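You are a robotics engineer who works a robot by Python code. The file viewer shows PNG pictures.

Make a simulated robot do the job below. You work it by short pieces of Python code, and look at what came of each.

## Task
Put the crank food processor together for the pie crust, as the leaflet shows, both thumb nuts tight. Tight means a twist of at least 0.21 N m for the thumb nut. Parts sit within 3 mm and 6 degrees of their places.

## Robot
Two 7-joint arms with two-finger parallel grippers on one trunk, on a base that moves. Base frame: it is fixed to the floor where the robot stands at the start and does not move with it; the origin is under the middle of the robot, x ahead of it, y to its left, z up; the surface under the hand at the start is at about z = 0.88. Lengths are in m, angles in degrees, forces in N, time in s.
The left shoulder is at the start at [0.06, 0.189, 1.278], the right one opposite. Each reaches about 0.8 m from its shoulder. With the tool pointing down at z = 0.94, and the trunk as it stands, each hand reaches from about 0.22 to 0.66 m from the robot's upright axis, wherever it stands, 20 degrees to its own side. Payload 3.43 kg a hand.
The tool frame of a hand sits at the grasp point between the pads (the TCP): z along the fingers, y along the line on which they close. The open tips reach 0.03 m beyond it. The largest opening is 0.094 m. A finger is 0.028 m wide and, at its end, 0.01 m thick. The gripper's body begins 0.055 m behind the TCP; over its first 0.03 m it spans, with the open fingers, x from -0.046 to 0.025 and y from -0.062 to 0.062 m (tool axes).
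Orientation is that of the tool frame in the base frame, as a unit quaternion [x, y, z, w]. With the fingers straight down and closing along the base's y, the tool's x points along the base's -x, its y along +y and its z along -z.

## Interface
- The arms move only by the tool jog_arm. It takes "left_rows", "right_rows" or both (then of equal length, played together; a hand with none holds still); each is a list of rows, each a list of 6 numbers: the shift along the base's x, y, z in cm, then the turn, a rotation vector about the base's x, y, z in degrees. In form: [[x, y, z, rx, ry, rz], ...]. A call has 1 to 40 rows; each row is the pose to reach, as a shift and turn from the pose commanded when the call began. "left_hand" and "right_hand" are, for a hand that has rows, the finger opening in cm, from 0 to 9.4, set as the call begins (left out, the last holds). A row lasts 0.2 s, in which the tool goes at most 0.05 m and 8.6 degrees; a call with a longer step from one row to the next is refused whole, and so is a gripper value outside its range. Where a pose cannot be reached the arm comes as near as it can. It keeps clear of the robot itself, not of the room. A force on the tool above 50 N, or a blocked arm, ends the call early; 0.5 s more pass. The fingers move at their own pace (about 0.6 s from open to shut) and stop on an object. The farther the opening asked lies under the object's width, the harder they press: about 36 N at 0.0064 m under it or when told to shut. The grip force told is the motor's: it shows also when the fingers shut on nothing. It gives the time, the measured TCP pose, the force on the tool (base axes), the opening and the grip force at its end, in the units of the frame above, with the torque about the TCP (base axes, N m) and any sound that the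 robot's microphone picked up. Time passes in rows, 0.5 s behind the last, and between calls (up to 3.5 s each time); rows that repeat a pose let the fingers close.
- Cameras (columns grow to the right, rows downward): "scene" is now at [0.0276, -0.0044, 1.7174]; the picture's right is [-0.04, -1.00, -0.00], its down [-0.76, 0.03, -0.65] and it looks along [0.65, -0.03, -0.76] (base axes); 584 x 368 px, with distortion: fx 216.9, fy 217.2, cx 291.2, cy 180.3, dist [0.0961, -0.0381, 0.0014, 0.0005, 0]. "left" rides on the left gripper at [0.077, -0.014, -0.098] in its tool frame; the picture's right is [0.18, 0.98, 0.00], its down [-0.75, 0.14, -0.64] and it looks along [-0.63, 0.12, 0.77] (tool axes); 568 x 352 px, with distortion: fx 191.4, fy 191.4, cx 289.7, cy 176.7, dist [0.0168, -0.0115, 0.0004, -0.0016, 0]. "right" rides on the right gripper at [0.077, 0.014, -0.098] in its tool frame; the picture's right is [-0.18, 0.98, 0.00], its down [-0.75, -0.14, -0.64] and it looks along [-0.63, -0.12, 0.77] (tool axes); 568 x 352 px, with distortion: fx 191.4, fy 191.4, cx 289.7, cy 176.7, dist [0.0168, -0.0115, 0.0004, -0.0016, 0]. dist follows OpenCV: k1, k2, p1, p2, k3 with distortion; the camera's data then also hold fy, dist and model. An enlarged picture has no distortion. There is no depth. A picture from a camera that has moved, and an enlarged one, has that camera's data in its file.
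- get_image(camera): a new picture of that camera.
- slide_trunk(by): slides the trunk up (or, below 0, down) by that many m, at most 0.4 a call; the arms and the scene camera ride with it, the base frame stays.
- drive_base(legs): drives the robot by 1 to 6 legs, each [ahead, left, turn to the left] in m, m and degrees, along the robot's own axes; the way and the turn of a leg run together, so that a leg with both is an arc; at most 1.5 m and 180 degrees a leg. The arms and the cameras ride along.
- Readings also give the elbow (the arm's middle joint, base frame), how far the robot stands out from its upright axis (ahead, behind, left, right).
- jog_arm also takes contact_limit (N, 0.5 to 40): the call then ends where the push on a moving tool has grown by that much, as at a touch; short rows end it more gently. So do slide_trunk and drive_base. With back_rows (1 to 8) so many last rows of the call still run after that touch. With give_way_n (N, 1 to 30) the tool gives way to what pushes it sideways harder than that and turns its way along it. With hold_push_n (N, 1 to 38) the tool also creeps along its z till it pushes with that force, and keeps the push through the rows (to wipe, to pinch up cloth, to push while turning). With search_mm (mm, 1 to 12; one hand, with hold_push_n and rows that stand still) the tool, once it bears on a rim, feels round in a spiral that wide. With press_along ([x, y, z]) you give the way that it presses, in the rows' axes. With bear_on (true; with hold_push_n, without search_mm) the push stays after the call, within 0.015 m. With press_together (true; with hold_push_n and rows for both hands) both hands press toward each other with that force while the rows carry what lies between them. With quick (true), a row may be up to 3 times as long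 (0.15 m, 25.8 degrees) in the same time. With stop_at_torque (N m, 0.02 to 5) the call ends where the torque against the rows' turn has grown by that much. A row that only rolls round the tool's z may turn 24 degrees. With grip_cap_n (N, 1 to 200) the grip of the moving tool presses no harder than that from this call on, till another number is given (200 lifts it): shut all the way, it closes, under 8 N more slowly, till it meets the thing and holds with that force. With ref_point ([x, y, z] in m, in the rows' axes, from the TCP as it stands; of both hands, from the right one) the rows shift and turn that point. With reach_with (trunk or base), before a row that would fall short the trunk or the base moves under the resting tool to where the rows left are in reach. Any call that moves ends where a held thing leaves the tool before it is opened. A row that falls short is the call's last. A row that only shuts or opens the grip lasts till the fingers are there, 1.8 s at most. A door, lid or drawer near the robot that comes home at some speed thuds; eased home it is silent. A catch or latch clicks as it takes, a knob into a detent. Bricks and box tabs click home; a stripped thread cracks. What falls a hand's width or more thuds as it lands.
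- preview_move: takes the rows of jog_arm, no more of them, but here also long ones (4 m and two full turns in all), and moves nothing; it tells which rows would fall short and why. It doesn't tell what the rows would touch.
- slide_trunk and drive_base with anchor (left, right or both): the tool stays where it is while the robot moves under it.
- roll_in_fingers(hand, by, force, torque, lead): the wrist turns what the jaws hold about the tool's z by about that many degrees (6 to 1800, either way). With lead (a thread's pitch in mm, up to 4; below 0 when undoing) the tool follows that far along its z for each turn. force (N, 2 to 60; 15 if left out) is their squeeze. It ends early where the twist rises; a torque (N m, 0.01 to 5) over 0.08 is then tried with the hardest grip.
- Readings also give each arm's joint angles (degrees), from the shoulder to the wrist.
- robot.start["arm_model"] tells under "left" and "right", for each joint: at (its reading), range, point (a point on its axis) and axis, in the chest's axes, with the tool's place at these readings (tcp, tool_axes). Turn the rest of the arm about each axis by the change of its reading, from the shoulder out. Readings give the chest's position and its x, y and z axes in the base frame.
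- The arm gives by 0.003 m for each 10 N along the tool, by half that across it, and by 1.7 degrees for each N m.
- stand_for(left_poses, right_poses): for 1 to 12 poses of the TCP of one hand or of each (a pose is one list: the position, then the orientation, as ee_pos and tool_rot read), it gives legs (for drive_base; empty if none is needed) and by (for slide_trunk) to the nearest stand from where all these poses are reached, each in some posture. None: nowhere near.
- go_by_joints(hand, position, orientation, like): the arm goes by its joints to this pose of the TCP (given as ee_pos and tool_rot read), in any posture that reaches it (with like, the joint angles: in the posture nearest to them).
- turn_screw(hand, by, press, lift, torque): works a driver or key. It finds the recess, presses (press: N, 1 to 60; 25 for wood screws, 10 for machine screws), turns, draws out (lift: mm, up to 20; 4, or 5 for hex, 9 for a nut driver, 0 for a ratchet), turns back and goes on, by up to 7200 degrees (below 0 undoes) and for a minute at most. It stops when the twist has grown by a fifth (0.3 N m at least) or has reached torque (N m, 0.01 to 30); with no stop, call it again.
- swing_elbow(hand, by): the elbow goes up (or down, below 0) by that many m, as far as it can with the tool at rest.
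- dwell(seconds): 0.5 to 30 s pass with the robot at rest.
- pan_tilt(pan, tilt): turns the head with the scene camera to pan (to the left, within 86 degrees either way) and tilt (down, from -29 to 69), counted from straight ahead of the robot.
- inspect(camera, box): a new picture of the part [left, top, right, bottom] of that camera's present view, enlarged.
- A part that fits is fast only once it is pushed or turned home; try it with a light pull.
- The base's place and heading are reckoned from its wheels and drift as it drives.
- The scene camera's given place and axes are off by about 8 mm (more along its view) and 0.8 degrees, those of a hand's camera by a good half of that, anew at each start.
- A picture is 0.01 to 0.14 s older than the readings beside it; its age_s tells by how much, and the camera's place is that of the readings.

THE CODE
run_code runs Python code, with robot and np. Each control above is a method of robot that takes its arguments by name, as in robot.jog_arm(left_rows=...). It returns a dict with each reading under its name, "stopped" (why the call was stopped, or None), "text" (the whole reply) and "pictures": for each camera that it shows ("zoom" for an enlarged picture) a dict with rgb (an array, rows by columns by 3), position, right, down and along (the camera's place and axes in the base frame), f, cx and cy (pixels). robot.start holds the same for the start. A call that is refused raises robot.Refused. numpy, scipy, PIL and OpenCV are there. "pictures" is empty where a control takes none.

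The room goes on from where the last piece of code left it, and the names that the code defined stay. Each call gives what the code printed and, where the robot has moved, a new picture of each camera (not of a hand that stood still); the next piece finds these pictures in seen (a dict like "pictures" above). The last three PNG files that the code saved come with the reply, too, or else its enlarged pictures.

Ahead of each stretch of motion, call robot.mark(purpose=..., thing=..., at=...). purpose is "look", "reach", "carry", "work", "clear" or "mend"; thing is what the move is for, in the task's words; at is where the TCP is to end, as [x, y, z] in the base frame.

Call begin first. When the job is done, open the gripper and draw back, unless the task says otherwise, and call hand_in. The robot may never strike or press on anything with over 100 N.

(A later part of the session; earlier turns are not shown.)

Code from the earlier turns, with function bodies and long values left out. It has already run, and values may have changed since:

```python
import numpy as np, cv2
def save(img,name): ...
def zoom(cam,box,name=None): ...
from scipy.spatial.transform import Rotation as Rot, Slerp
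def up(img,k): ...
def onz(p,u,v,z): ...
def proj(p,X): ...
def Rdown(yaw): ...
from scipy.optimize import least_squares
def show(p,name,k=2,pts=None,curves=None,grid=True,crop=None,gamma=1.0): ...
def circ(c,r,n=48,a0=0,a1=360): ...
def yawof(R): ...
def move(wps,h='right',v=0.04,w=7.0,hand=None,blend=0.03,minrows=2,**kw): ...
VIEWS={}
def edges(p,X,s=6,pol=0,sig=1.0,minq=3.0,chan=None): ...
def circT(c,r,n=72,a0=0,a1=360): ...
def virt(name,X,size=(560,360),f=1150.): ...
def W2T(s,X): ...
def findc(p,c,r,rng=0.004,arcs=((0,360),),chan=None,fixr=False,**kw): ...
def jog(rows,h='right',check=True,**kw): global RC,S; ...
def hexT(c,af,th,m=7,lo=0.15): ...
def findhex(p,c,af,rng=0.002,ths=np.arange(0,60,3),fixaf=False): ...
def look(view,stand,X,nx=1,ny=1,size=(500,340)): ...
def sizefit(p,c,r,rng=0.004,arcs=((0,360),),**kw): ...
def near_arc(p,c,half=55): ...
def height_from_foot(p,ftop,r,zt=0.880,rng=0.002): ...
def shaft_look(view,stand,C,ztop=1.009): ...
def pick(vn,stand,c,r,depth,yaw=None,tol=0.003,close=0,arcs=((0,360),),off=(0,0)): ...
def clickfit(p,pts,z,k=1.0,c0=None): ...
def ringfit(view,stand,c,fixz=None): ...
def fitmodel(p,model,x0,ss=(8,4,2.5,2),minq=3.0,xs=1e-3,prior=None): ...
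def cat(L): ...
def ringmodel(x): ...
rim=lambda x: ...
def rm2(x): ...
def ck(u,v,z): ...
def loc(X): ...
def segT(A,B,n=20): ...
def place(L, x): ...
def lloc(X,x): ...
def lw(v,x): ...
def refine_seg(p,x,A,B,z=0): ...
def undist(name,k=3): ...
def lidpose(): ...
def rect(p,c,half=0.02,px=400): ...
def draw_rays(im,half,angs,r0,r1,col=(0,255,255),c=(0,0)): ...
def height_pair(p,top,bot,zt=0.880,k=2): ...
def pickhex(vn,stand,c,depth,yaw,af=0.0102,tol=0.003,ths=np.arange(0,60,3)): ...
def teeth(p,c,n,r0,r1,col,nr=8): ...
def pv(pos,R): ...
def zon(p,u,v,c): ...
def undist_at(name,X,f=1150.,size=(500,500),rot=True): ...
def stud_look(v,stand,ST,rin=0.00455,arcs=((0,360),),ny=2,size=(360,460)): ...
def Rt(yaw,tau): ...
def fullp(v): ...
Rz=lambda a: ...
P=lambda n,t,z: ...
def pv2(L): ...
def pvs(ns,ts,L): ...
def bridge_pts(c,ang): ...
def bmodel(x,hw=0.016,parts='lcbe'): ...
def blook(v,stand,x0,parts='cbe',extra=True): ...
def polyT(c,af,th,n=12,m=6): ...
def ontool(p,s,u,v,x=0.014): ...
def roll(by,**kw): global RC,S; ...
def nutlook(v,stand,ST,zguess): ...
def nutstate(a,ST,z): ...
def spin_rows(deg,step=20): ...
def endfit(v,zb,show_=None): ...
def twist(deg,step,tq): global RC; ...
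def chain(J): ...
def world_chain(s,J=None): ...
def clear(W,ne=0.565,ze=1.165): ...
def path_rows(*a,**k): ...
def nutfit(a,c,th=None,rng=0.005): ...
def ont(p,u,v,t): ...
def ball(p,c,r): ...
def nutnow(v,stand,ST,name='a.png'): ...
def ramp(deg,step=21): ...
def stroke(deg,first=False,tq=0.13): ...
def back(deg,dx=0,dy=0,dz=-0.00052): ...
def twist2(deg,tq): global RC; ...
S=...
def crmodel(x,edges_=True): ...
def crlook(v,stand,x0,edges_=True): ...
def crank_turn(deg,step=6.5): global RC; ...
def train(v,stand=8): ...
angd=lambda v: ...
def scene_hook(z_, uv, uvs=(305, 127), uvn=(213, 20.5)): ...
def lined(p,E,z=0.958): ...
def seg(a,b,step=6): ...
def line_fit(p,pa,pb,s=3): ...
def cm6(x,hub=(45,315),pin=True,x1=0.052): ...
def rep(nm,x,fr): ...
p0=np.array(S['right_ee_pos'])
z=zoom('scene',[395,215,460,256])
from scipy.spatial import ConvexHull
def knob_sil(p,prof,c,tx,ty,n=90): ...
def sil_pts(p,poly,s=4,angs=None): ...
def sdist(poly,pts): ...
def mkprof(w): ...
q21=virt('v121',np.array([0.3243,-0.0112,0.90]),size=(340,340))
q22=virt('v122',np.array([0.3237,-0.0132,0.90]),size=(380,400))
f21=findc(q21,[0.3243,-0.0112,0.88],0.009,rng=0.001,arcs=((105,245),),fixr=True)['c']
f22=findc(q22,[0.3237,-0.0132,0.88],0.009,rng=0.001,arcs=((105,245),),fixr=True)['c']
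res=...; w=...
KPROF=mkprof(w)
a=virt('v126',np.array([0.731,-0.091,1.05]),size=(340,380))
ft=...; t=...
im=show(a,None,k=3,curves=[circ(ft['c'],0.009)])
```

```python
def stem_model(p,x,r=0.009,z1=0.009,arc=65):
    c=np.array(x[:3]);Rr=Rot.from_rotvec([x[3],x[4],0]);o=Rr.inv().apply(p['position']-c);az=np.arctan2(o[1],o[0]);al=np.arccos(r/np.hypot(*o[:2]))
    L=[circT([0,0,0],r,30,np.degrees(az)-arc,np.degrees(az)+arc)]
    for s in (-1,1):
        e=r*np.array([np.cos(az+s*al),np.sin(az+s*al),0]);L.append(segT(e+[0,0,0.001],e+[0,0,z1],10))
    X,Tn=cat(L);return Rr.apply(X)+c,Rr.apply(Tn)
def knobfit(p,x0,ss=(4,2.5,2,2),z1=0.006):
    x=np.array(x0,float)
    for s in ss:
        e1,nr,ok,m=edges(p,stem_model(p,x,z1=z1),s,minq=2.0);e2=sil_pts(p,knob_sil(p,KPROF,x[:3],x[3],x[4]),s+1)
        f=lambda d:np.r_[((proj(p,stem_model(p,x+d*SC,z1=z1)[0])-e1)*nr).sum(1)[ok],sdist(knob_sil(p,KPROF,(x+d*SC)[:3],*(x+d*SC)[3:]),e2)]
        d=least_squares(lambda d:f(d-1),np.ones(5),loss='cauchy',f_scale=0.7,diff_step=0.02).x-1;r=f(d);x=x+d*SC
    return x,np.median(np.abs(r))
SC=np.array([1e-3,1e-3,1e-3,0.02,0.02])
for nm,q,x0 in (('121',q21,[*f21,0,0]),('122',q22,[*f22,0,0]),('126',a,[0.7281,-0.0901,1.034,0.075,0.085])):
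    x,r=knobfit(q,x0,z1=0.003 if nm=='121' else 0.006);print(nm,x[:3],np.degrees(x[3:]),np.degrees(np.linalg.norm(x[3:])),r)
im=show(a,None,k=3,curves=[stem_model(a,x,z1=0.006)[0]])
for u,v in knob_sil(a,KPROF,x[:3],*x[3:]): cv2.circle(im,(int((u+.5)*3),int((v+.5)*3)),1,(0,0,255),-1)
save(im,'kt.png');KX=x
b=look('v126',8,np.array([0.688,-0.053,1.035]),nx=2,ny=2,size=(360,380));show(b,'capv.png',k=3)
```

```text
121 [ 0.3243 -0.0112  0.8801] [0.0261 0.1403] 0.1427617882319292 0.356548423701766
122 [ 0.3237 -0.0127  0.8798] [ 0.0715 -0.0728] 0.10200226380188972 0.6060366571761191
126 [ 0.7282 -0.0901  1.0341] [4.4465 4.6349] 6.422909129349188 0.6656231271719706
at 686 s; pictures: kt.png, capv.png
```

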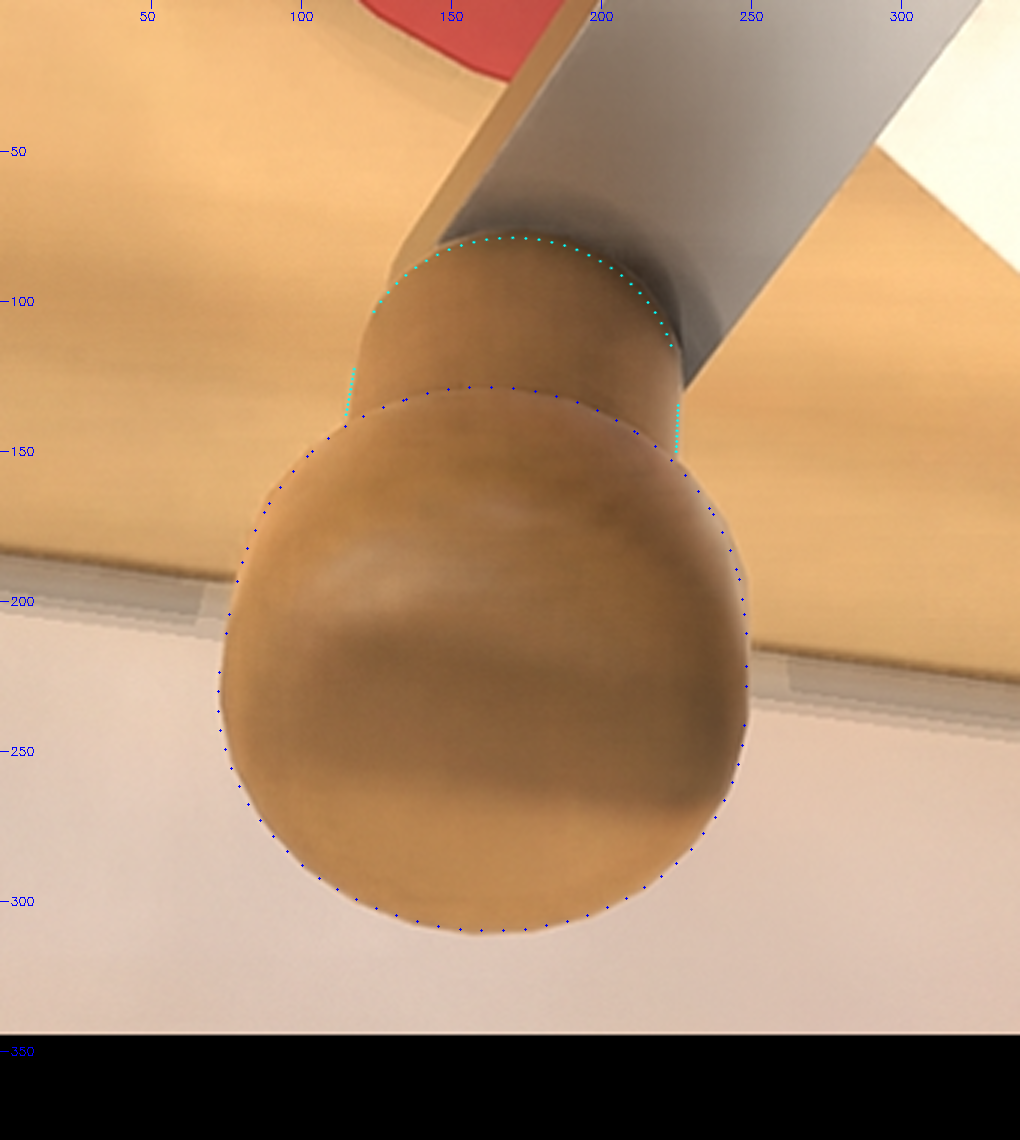

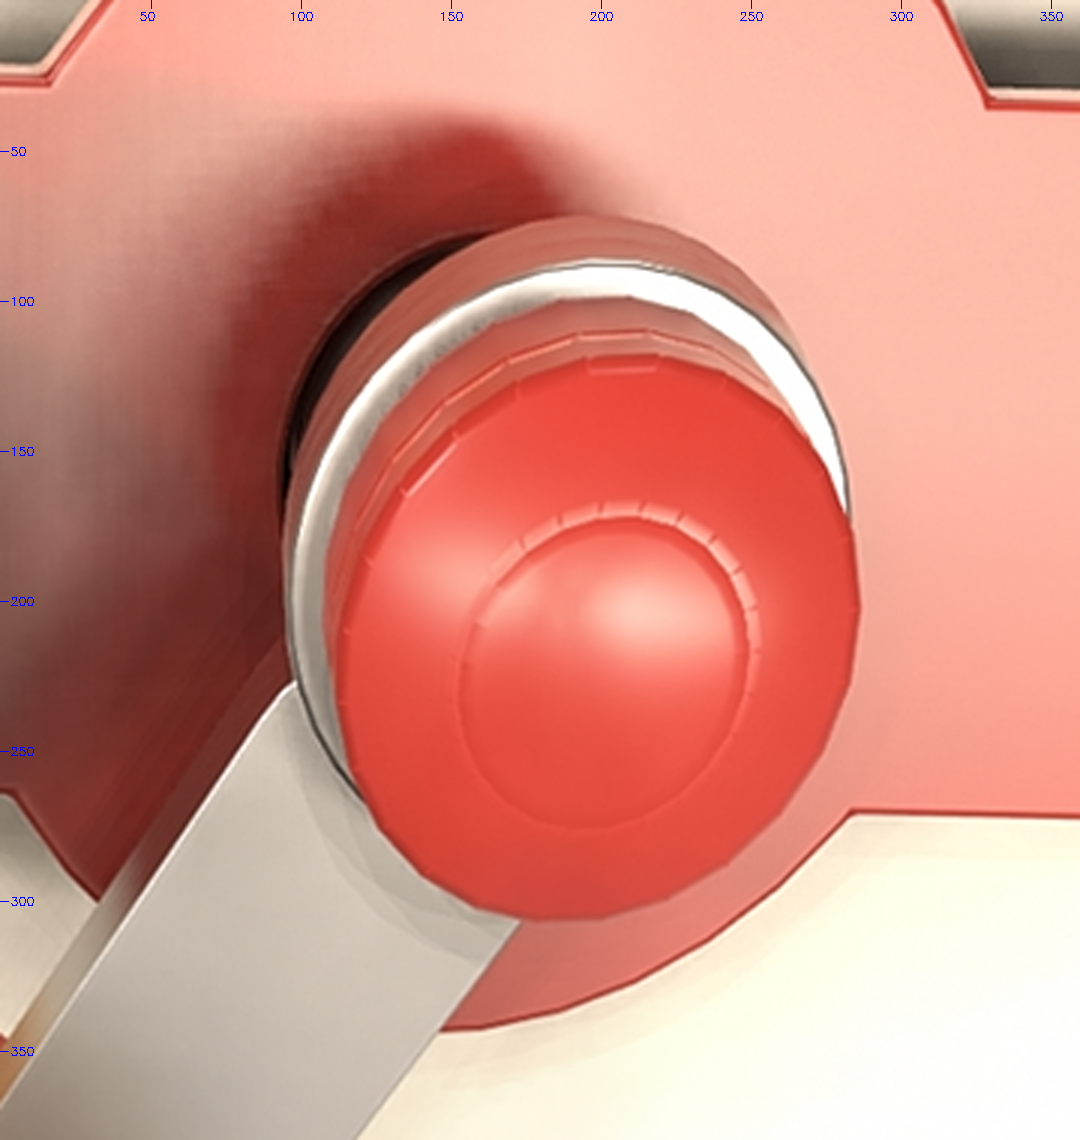

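```python
def arm_edges(x,x0=0.016,x1=0.046,sides=(-1,1)):
    # x: hub x,y, yaw, sag ; hub top centre rises as it tips on the shoulder
    e=np.array([np.cos(x[2]),np.sin(x[2]),0]);Rr=Rot.from_rotvec(np.cross([0,0,1],e)*x[3])*Rot.from_rotvec([0,0,x[2]])
    X,Tn=cat([segT([x0,s*0.0079,-0.0003],[x1,s*0.0079,-0.0003],30) for s in sides]);return Rr.apply(X)+[x[0],x[1],1.039+0.0095*x[3]],Rr.apply(Tn)
ims=[]
for v in ('v115','v118','v120','v124','v125','v126'):
    q=virt(v,np.array([0.703,-0.065,1.037]),size=(560,560));s=VIEWS[v]['S']
    off=np.array(s['right_ee_pos'])
    im=show(q,None,k=1,curves=[arm_edges([0.689,-0.0533,np.radians(-41.4),np.radians(5)])[0]],gamma=1.2);cv2.putText(im,v,(20,540),0,0.8,(255,0,0),2);ims.append(im)
save(np.vstack([np.hstack(ims[:3]),np.hstack(ims[3:])]),'arms.png')
```

```text
at 686 s; pictures: arms.png
```

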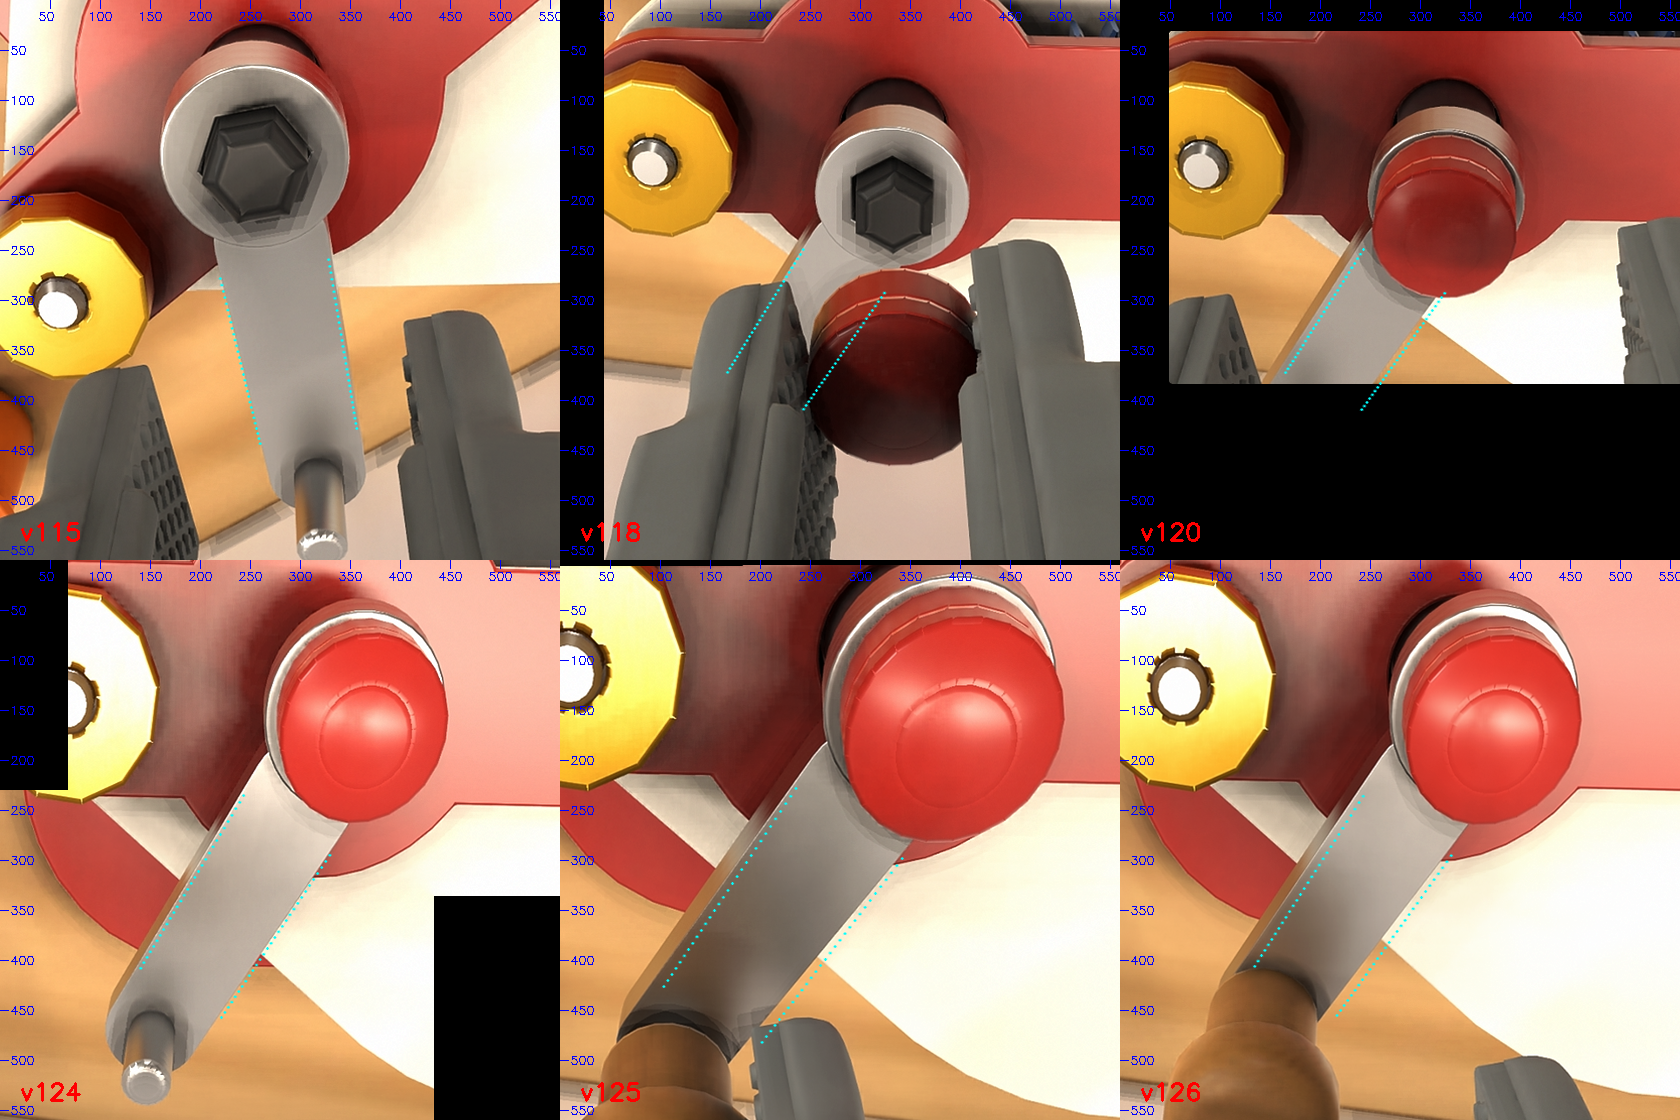

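```python
def lf(p,pa,pb,s=4):
    l=line_fit(p,pa,pb,s);return line_fit(p,l[0],l[1],1.5)
def dirz(p,l,z):
    A,B=[onz(p,*q,z)[:2] for q in l];d=B-A;return np.degrees(np.arctan2(d[1],d[0])),A,B
G={'v115':dict(L=((216,262),(266,465)),R=((326,255),(358,450)),B=[((152,322),(207,272))]),
   'v120':dict(L=((240,248),(160,374)),R=((314,297),(258,376)),B=[((180,217),(205,217)),((400,219),(495,221))]),
   'v124':dict(L=((243,226),(118,432)),R=((335,280),(205,462)),B=[((145,236),(180,236)),((460,243),(555,245))]),
   'v125':dict(L=((240,220),(80,442)),R=((340,290),(210,455)),B=[((70,219),(155,220)),((485,234),(555,236))]),
   'v126':dict(L=((243,215),(125,395)),R=((335,278),(210,445)),B=[((105,220),(175,221)),((460,228),(555,230))])}
ims=[]
for v,g in G.items():
    q=virt(v,np.array([0.703,-0.065,1.037]),size=(560,560))
    l=lf(q,*g['L']);r=lf(q,*g['R']);bs=[lf(q,*b_) for b_ in g['B']]
    dl,A,B=dirz(q,l,1.037);dr,A2,B2=dirz(q,r,1.037);db=dirz(q,[bs[-1][1],bs[0][0]],1.012)[0]
    m=(A+B+A2+B2)/4;e=np.array([np.cos(np.radians(-41.4)),np.sin(np.radians(-41.4))]);n=np.array([-e[1],e[0]]);k=((m-q['position'][:2])@n)/(q['position'][2]-1.037)
    print(v,'L',round(dl,2),'R',round(dr,2),'bridge',round(db,2),'mean rel',round((dl+dr)/2-db,2),'k',round(k,3),'width',round(abs(((A2+B2)-(A+B))@n/2),5))
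    im=q['rgb'].copy()
    for s_ in [l,r]+bs: cv2.line(im,tuple(int(round(t*16)) for t in s_[0]),tuple(int(round(t*16)) for t in s_[1]),(0,255,0),1,cv2.LINE_AA,4)
    ims.append(im)
ims.append(ims[-1]*0);save(np.vstack([np.hstack(ims[:3]),np.hstack(ims[3:])]),'arms.png')
```

```text
v115 L -40.73 R -41.25 bridge -101.98 mean rel 60.98 k -0.082 width 0.01618
v120 L -43.08 R -43.6 bridge -101.92 mean rel 58.58 k 0.234 width 0.01607
v124 L -42.58 R -43.77 bridge -101.85 mean rel 58.68 k 0.198 width 0.01603
v125 L -44.93 R -45.8 bridge -103.31 mean rel 57.95 k 0.287 width 0.01595
v126 L -44.14 R -44.98 bridge -101.7 mean rel 57.14 k 0.238 width 0.01601
at 686 s; pictures: arms.png
```

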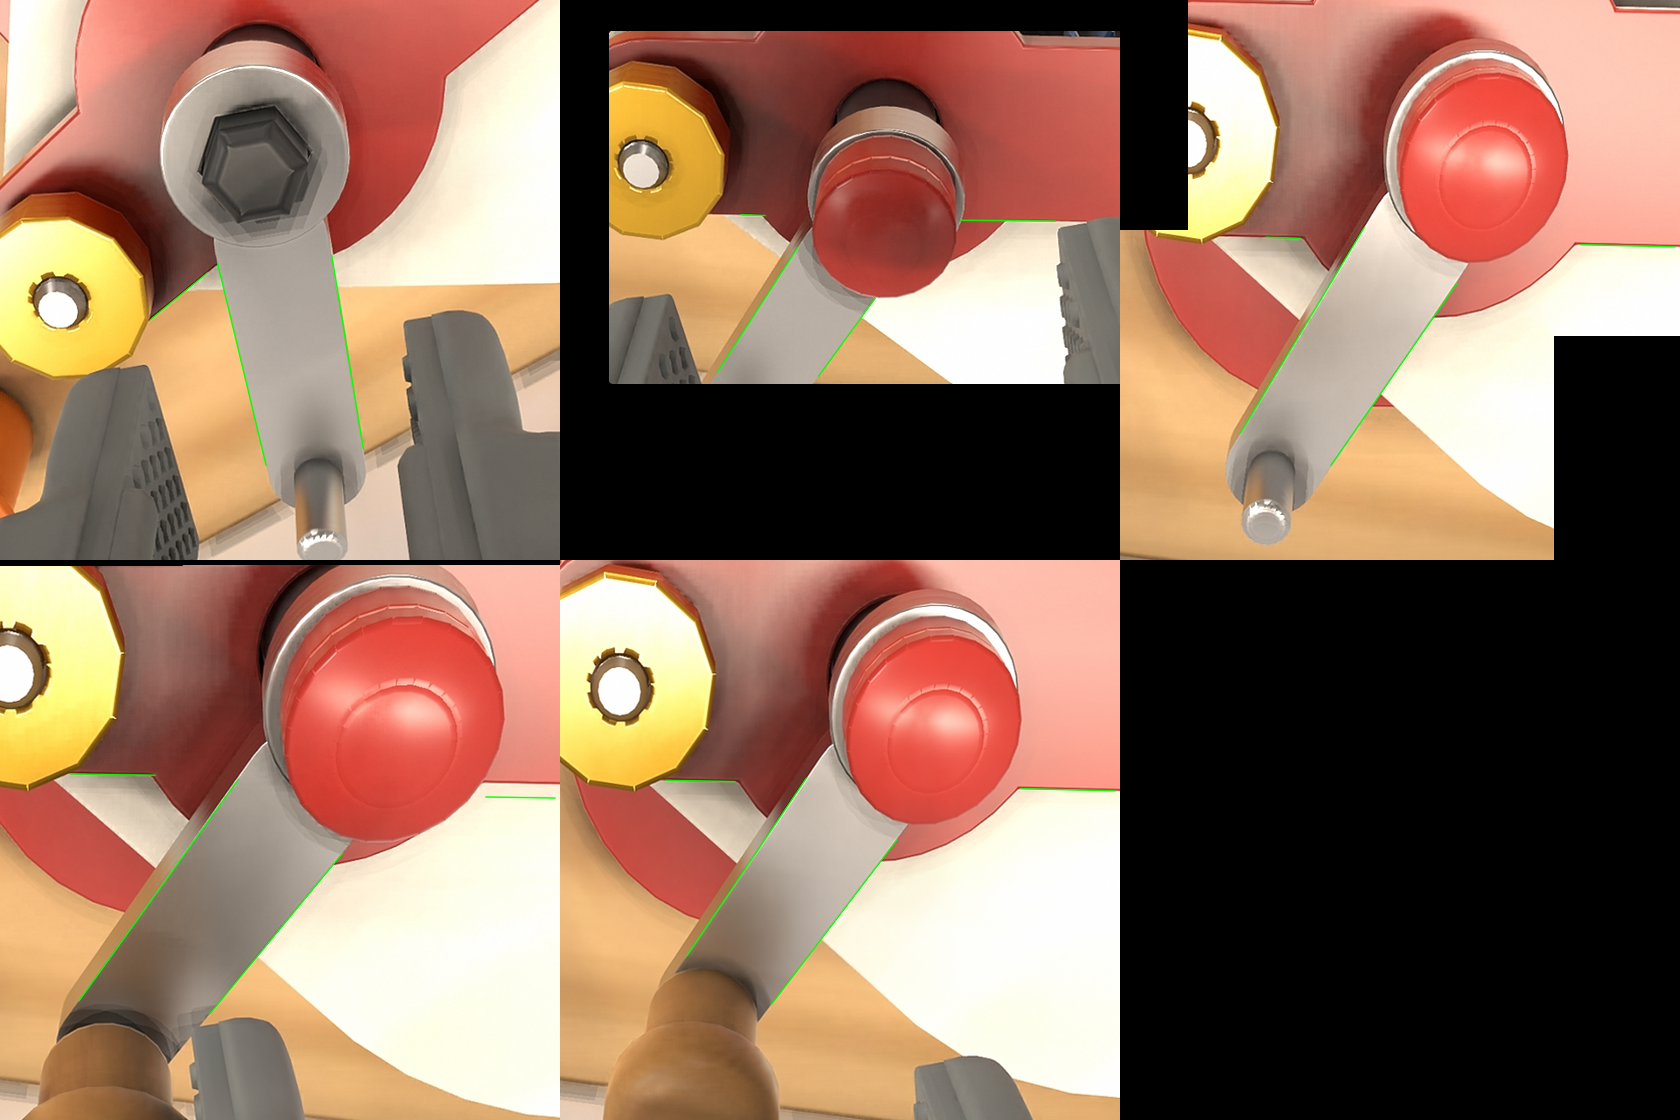

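```python
ims=[]
for v in ('v108','v109','v115','v118','v124','v126'):
    q=virt(v,np.array([0.689,-0.053,1.022]),size=(520,520))
    im=show(q,None,k=1,curves=[circ([0.6892,-0.0532,1.012],0.026,72),circ([0.6892,-0.0532,1.012],0.0101,36)],gamma=1.2);cv2.putText(im,v,(20,500),0,0.8,(255,0,0),2);ims.append(im)
save(np.vstack([np.hstack(ims[:3]),np.hstack(ims[3:])]),'arms.png')
```

```text
at 686 s; pictures: arms.png
```

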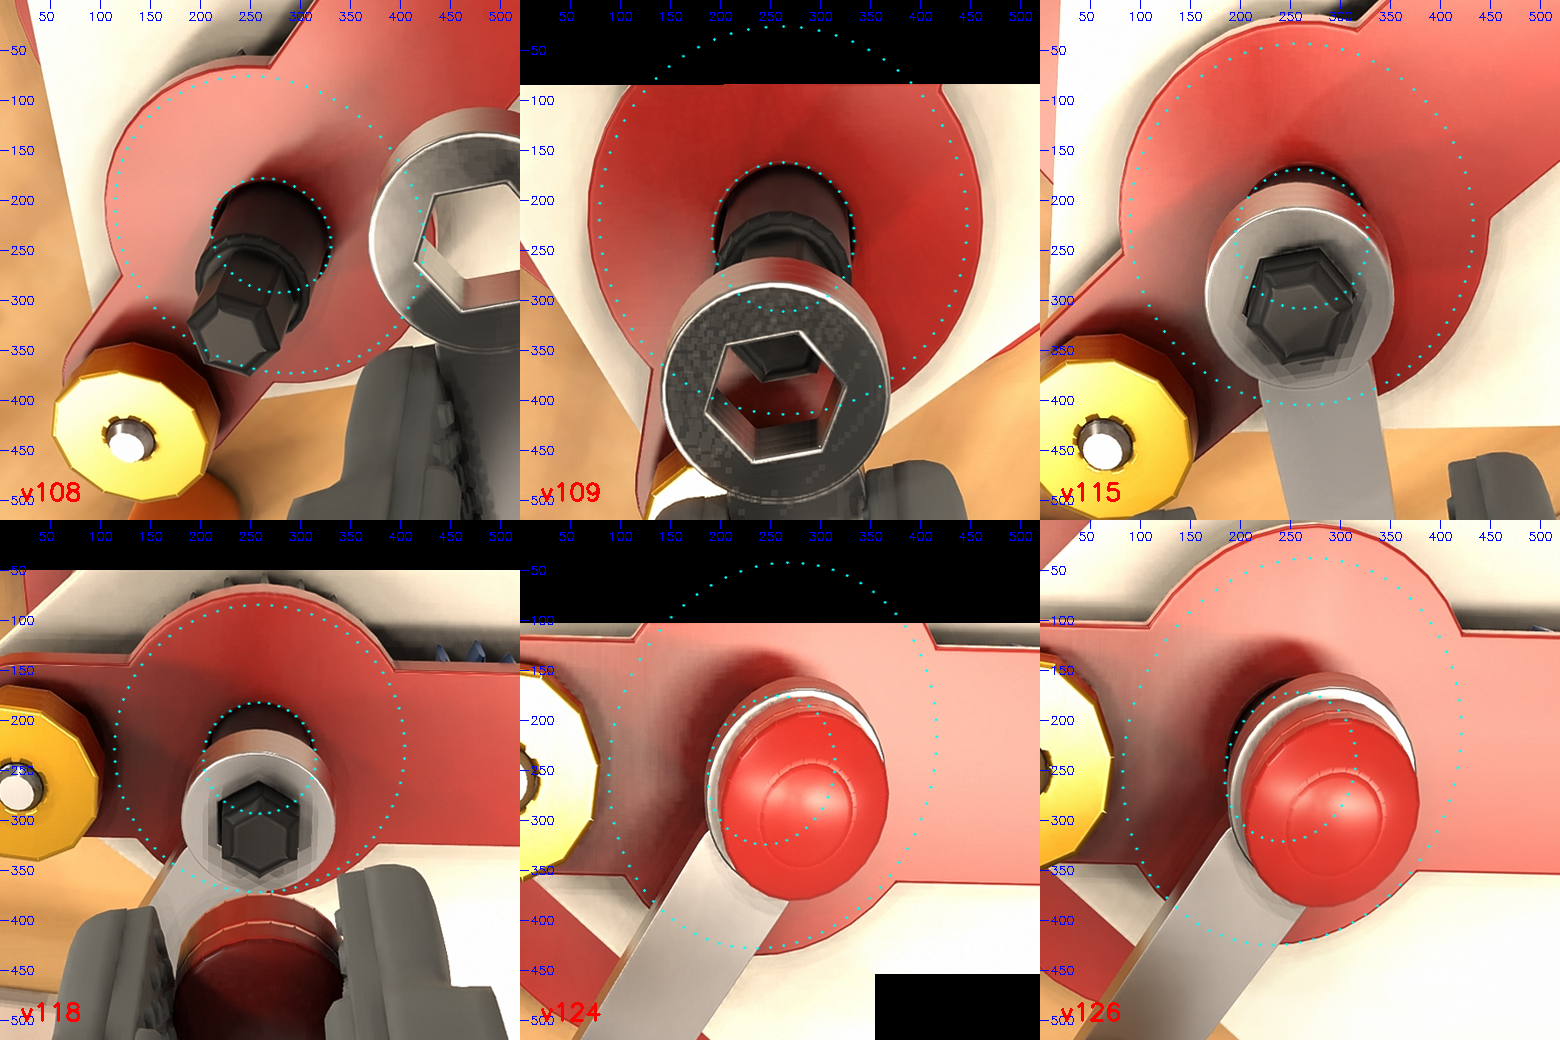

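```python
ARC=((-58,-54),(-20,35),(125,212))
ims=[]
e=np.array([np.cos(np.radians(-42)),np.sin(np.radians(-42)),0]);n=np.array([-e[1],e[0],0])
for v,arcs,th in (('v108',((122,214),(-58,35)),0),('v115',((122,214),(-10,35)),4),('v118',((122,214),(10,35),(-64,-58)),4),('v120',((10,35),(-64,-58),(122,135),(200,214)),5.8),('v124',((122,140),(200,214),(-15,35)),5.8),('v126',((122,214),(-15,35)),6.4)):
    q=virt(v,np.array([0.689,-0.053,1.022]),size=(520,560))
    f=findc(q,[0.689,-0.053,1.012],0.0275,rng=0.003,arcs=arcs);cur_=[circ(f['c'],f['r'],72)]
    txt=''
    if v in('v108','v115','v118'):
        h=findhex(q,[*f['c'][:2],1.0465],0.008,rng=0.002,ths=np.arange(0,60,3) if v=='v108' else [45,48,51]);d=h['c']-f['c'];txt+=f" tip along {d@e*1e3:.2f} across {d@n*1e3:.2f} af {h['af']*1e3:.2f}";cur_.append(h['curve'])
    if v!='v108':
        Rr=Rot.from_rotvec(np.cross([0,0,1],e)*np.radians(th));ar=(125,285)
        mod=lambda x:(Rr.apply(circT([0,0,0],0.0123,60,*ar)[0])+[x[0],x[1],1.039+0.0095*np.radians(th)],Rr.apply(circT([0,0,0],0.0123,60,*ar)[1]))
        x,fr=fitmodel(q,mod,f['c'][:2]+0.0003*e[:2],ss=(4,3,2));d=np.r_[x,0]-f['c'];txt+=f" hub along {d@e*1e3:.2f} across {d@n*1e3:.2f} fr {fr:.2f}";cur_.append(mod(x)[0])
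    print(v,f['c'],round(f['r'],5),round(f['frac'],2),txt)
    ims.append(show(q,None,k=1,curves=cur_,gamma=1.0))
save(np.vstack([np.hstack(ims[:3]),np.hstack(ims[3:])]),'arms.png')
```

```text
v108 [ 0.6892 -0.0538  1.012 ] 0.02767 0.61  tip along 0.70 across -0.25 af 8.09
v115 [ 0.6893 -0.0525  1.012 ] 0.02777 1.0  tip along 0.01 across -0.36 af 8.32 hub along 0.28 across -0.70 fr 0.82
v118 [ 0.6888 -0.0531  1.012 ] 0.02762 1.0  tip along 0.19 across 0.19 af 8.15 hub along 0.71 across -0.09 fr 0.82
v120 [ 0.6898 -0.0545  1.012 ] 0.0272 0.47  hub along 0.27 across -0.39 fr 0.77
v124 [ 0.6889 -0.0529  1.012 ] 0.02755 0.43  hub along 0.52 across -0.21 fr 0.67
v126 [ 0.6876 -0.053   1.012 ] 0.02764 0.94  hub along -0.09 across 0.24 fr 0.85
at 686 s; pictures: arms.png
```

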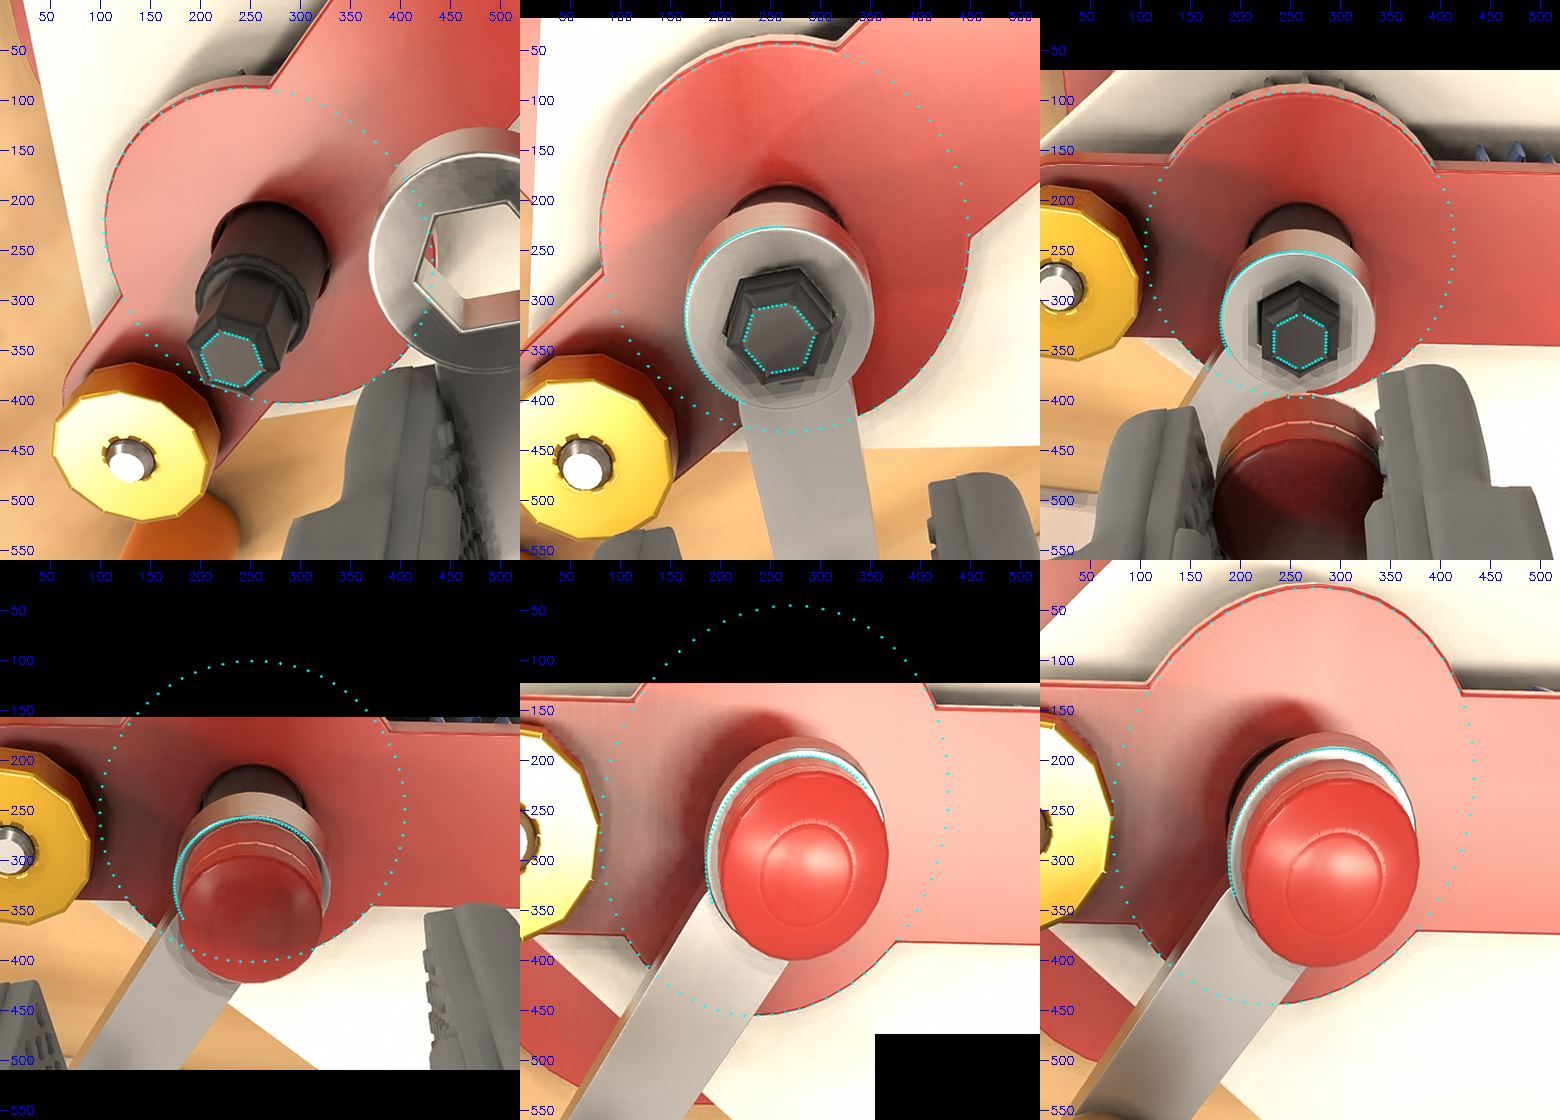

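```python
SG0=zoom('scene',[408,228,438,252]);SG0b=zoom('scene',[408,228,438,252])
HUB=np.array([0.6882,-0.053,1.039]);e=np.array([np.cos(np.radians(-43)),np.sin(np.radians(-43)),0]);n=np.array([-e[1],e[0],0])
g=HUB+0.028*e
robot.mark(purpose='mend',thing='crank',at=[float(g[0]),float(g[1]),1.0615])
move([([g[0],g[1],1.113],Rdown(-43)),([g[0],g[1],1.0615],None)],v=0.02,w=8,hand=3.8,blend=0.008)
a=look('v127',8,g+[0,0,0.0],nx=1,ny=3,size=(460,700))
show(a,'a.png',k=1.6,curves=[arm_edges([HUB[0],HUB[1],np.radians(-43),np.radians(6.4)])[0]],gamma=1.0)
```

```text
t 688.0 stop: None | pos [0.71, -0.0725, 1.0594] yaw -42.82 z [0.0007 0.0019] F [-0.2, -0.4, 0.1] T [-0.02, 0.0, -0.01] w 0.0384 g 0.1 J [48.8, 59.6, 15.4, 65.7, 0.1, 39.2, 46.0] chest z 1.3651
at 688 s; pictures: scene, right, a.png
```

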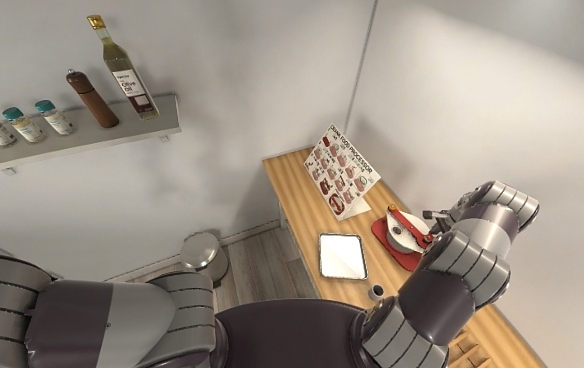

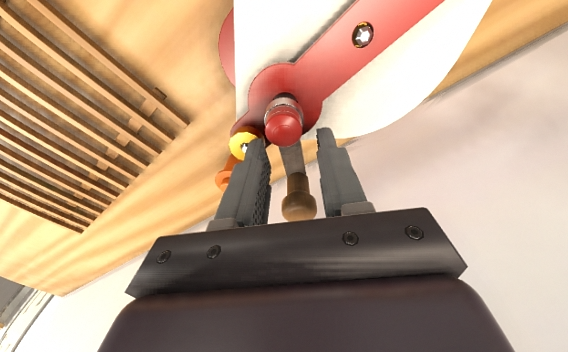

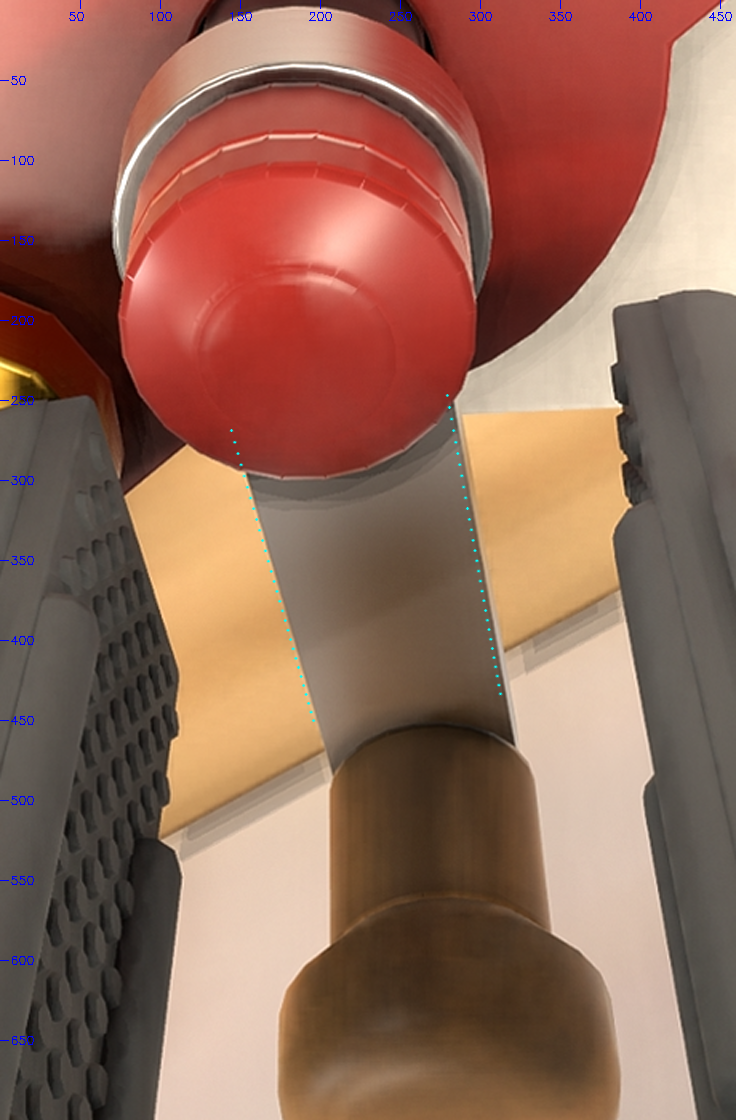

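```python
def crank_R(yaw,th):
    e=np.array([np.cos(yaw),np.sin(yaw),0]);return Rot.from_rotvec(np.cross([0,0,1],e)*th)*Rot.from_rotvec([0,0,yaw])
def crank_full(x,x0=0.02,x1=0.044):
    # hub top centre xyz, yaw, sag
    L=[circT([0,0,0],0.0123,40,100,260),circT([0,0,-0.0078],0.0123,24,125,235),circT([0.056,0,0],0.009,20,135,225)]
    L+=[segT([x0,s*0.008,-0.0003],[x1,s*0.008,-0.0003],20) for s in (-1,1)]
    X,Tn=cat(L);Rr=crank_R(x[3],x[4]);return Rr.apply(X)+x[:3],Rr.apply(Tn)
def crank_look(v,x0,name='a.png'):
    e=np.array([np.cos(x0[3]),np.sin(x0[3]),0])
    a=look(v,8,x0[:3]+0.02*e,nx=2,ny=4,size=(560,820))
    yd=np.degrees(x0[3]);f=findc(a,[x0[0],x0[1],1.012],0.0276,rng=0.003,arcs=((122,214),(10,35)));print('bulge',f['c'],round(f['r'],5),round(f['frac'],2))
    x,fr=fitmodel(a,crank_full,np.r_[f['c'][:2]+0.0003*e[:2],x0[2:]],ss=(8,5,3,2),minq=2.0,xs=np.array([1e-3]*3+[1e-2]*2),prior=lambda x:[((x[:3]-f['c'])@e-0.0003)*1e4])
    Rt_=Rot.from_quat(S['right_tool_rot'])
    print('crank',x[:3],'dir',round(np.degrees(x[3]),2),'sag',round(np.degrees(x[4]),2),'frac',round(fr,2),'hub-bulge',(x[:3]-f['c']).round(4),'tool yaw',round(yawof(Rt_),2))
    show(a,name,k=1.5,curves=[crank_full(x)[0],circ(f['c'],f['r'],72)]);return a,x,f['c']
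a,XC,BC=crank_look('v127',np.r_[HUB[:2],1.040,np.radians(-43),np.radians(6.4)])
mid=XC[:3]+crank_R(*XC[3:]).apply([0.028,0,0]);print('arm mid in tool',W2T(S,mid),'hub in tool',W2T(S,XC[:3]))
```

```text
bulge [ 0.6898 -0.0538  1.012 ] 0.02755 0.58
crank [ 0.6896 -0.0537  1.0417] dir -43.11 sag 8.96 frac 0.86 hub-bulge [-0.0002  0.0001  0.0297] tool yaw -42.82
arm mid in tool [ 0.0001 -0.0003  0.0221] hub in tool [ 0.0278 -0.0001  0.0178]
at 688 s; pictures: a.png
```

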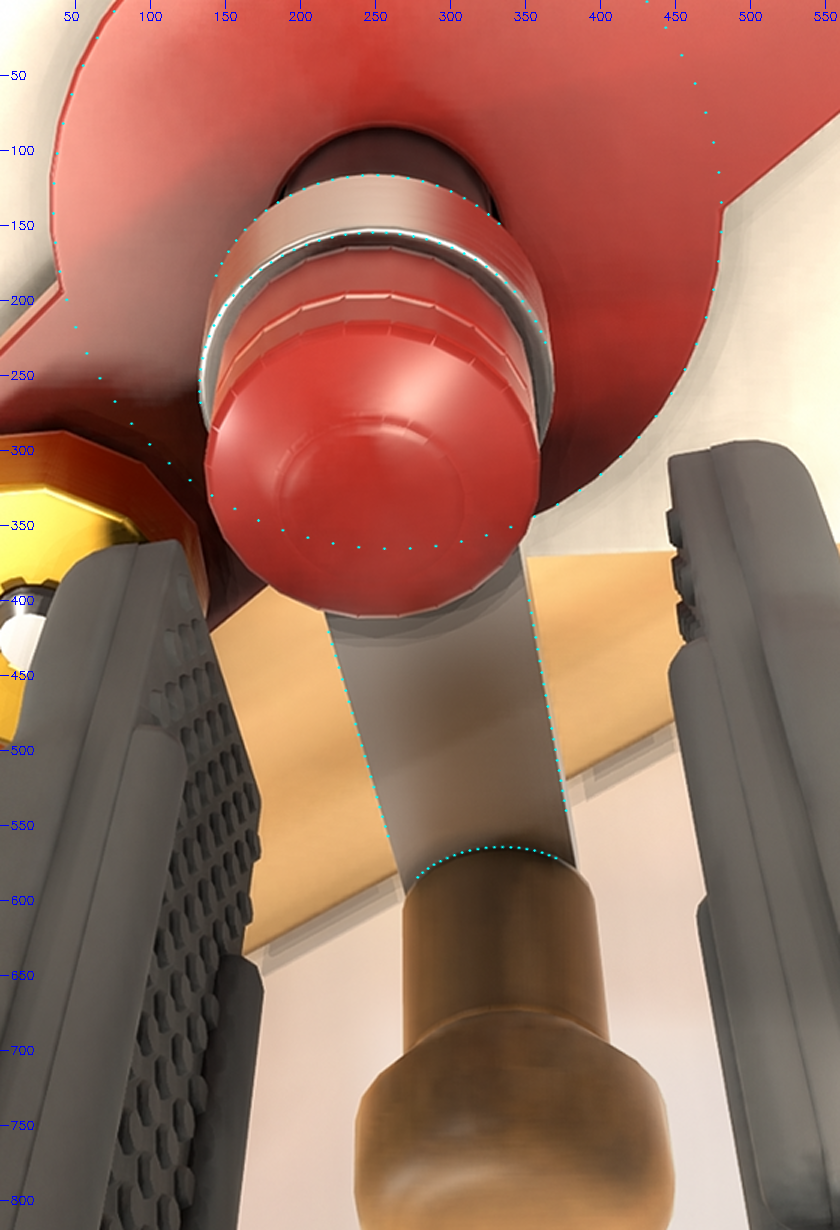

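```python
def crank_pin(x,Lp):
    L=[circT([0,0,0],0.0123,40,100,260),circT([0,0,-0.0078],0.0123,24,125,235),circT([Lp,0,0],0.004,14,125,235)]
    L+=[segT([0.018,s*0.008,-0.0003],[0.046,s*0.008,-0.0003],20) for s in (-1,1)]
    X,Tn=cat(L);Rr=crank_R(x[3],x[4]);return Rr.apply(X)+x[:3],Rr.apply(Tn)
ims=[]
for v,x0 in (('v106',[0.8025,0.175,0.888,np.radians(-36)]),('v105',[0.8016,0.1743,0.888,np.radians(-36)]),('v111',[0.6895,-0.0537,1.039,np.radians(-41)]),('v115',[0.6891,-0.053,1.0395,np.radians(-41.3)])):
    x0=np.array(x0);e_=np.array([np.cos(x0[3]),np.sin(x0[3]),0]);q=virt(v,x0[:3]+0.02*e_,size=(400,760))
    if v!='v115':
        x,fr=fitmodel(q,lambda x:crank_pin(np.r_[x[0],x[1],x0[2],x[2],0],x[3]),[x0[0],x0[1],x0[3],0.0555],ss=(8,5,3,2),minq=2.0,xs=np.array([1e-3,1e-3,1e-2,1e-3]))
        print(v,x,np.degrees(x[2]),fr);cv_=crank_pin(np.r_[x[0],x[1],x0[2],x[2],0],x[3])[0];Lp=x[3]
    else:
        x,fr=fitmodel(q,lambda x:crank_pin(np.r_[x[0],x[1],x0[2],x[2],x[3]],0.055),[x0[0],x0[1],x0[3],0.06],ss=(8,5,3,2),minq=2.0,xs=np.array([1e-3,1e-3,1e-2,1e-2]))
        print(v,x,np.degrees(x[2:]),fr);cv_=crank_pin(np.r_[x[0],x[1],x0[2],x[2],x[3]],0.055)[0]
    ims.append(show(q,None,k=1,curves=[cv_]))
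save(np.hstack(ims),'a.png')
for Lp in (0.055,0.0555,0.056):
    for zh in (1.040,1.041):
        def mod(x):
            L=[circT([0,0,0],0.0123,40,100,260),circT([0,0,-0.0078],0.0123,24,125,235),circT([Lp,0,0],0.009,20,135,225)]+[segT([0.02,s*0.008,-0.0003],[0.044,s*0.008,-0.0003],20) for s in (-1,1)]
            X,Tn=cat(L);Rr=crank_R(x[2],x[3]);return Rr.apply(X)+[x[0],x[1],zh],Rr.apply(Tn)
        x,fr=fitmodel(a,mod,[XC[0],XC[1],XC[3],XC[4]],ss=(8,5,3,2),minq=2.0,xs=np.array([1e-3,1e-3,1e-2,1e-2]));print(Lp,zh,x[:2]-BC[:2],np.degrees(x[2:]),fr)
```

```text
v106 [ 0.8028  0.1748 -0.6259  0.0538] -35.8591386738143 0.940677966101695
v105 [ 0.8017  0.1743 -0.6269  0.0549] -35.91909404638539 0.9830508474576272
v111 [ 0.6892 -0.0528 -0.7628  0.0555] -43.705138789883314 0.3135593220338983
v115 [ 0.6889 -0.0529 -0.7233  0.089 ] [-41.4397   5.1011] 0.6864406779661016
0.055 1.04 [-0.0001 -0.0004] [-42.8282   9.3035] 0.6532258064516129
0.055 1.041 [-0.0001 -0.0003] [-42.6633   7.5456] 0.782258064516129
0.0555 1.04 [-0.     -0.0004] [-42.9894   9.0185] 0.6451612903225806
0.0555 1.041 [-0.0001 -0.0002] [-42.7914   8.0758] 0.782258064516129
0.056 1.04 [-0.     -0.0005] [-42.7147   7.963 ] 0.7903225806451613
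0.056 1.041 [-0.0001 -0.0002] [-42.9341   8.5934] 0.7983870967741935
at 688 s; pictures: a.png
```

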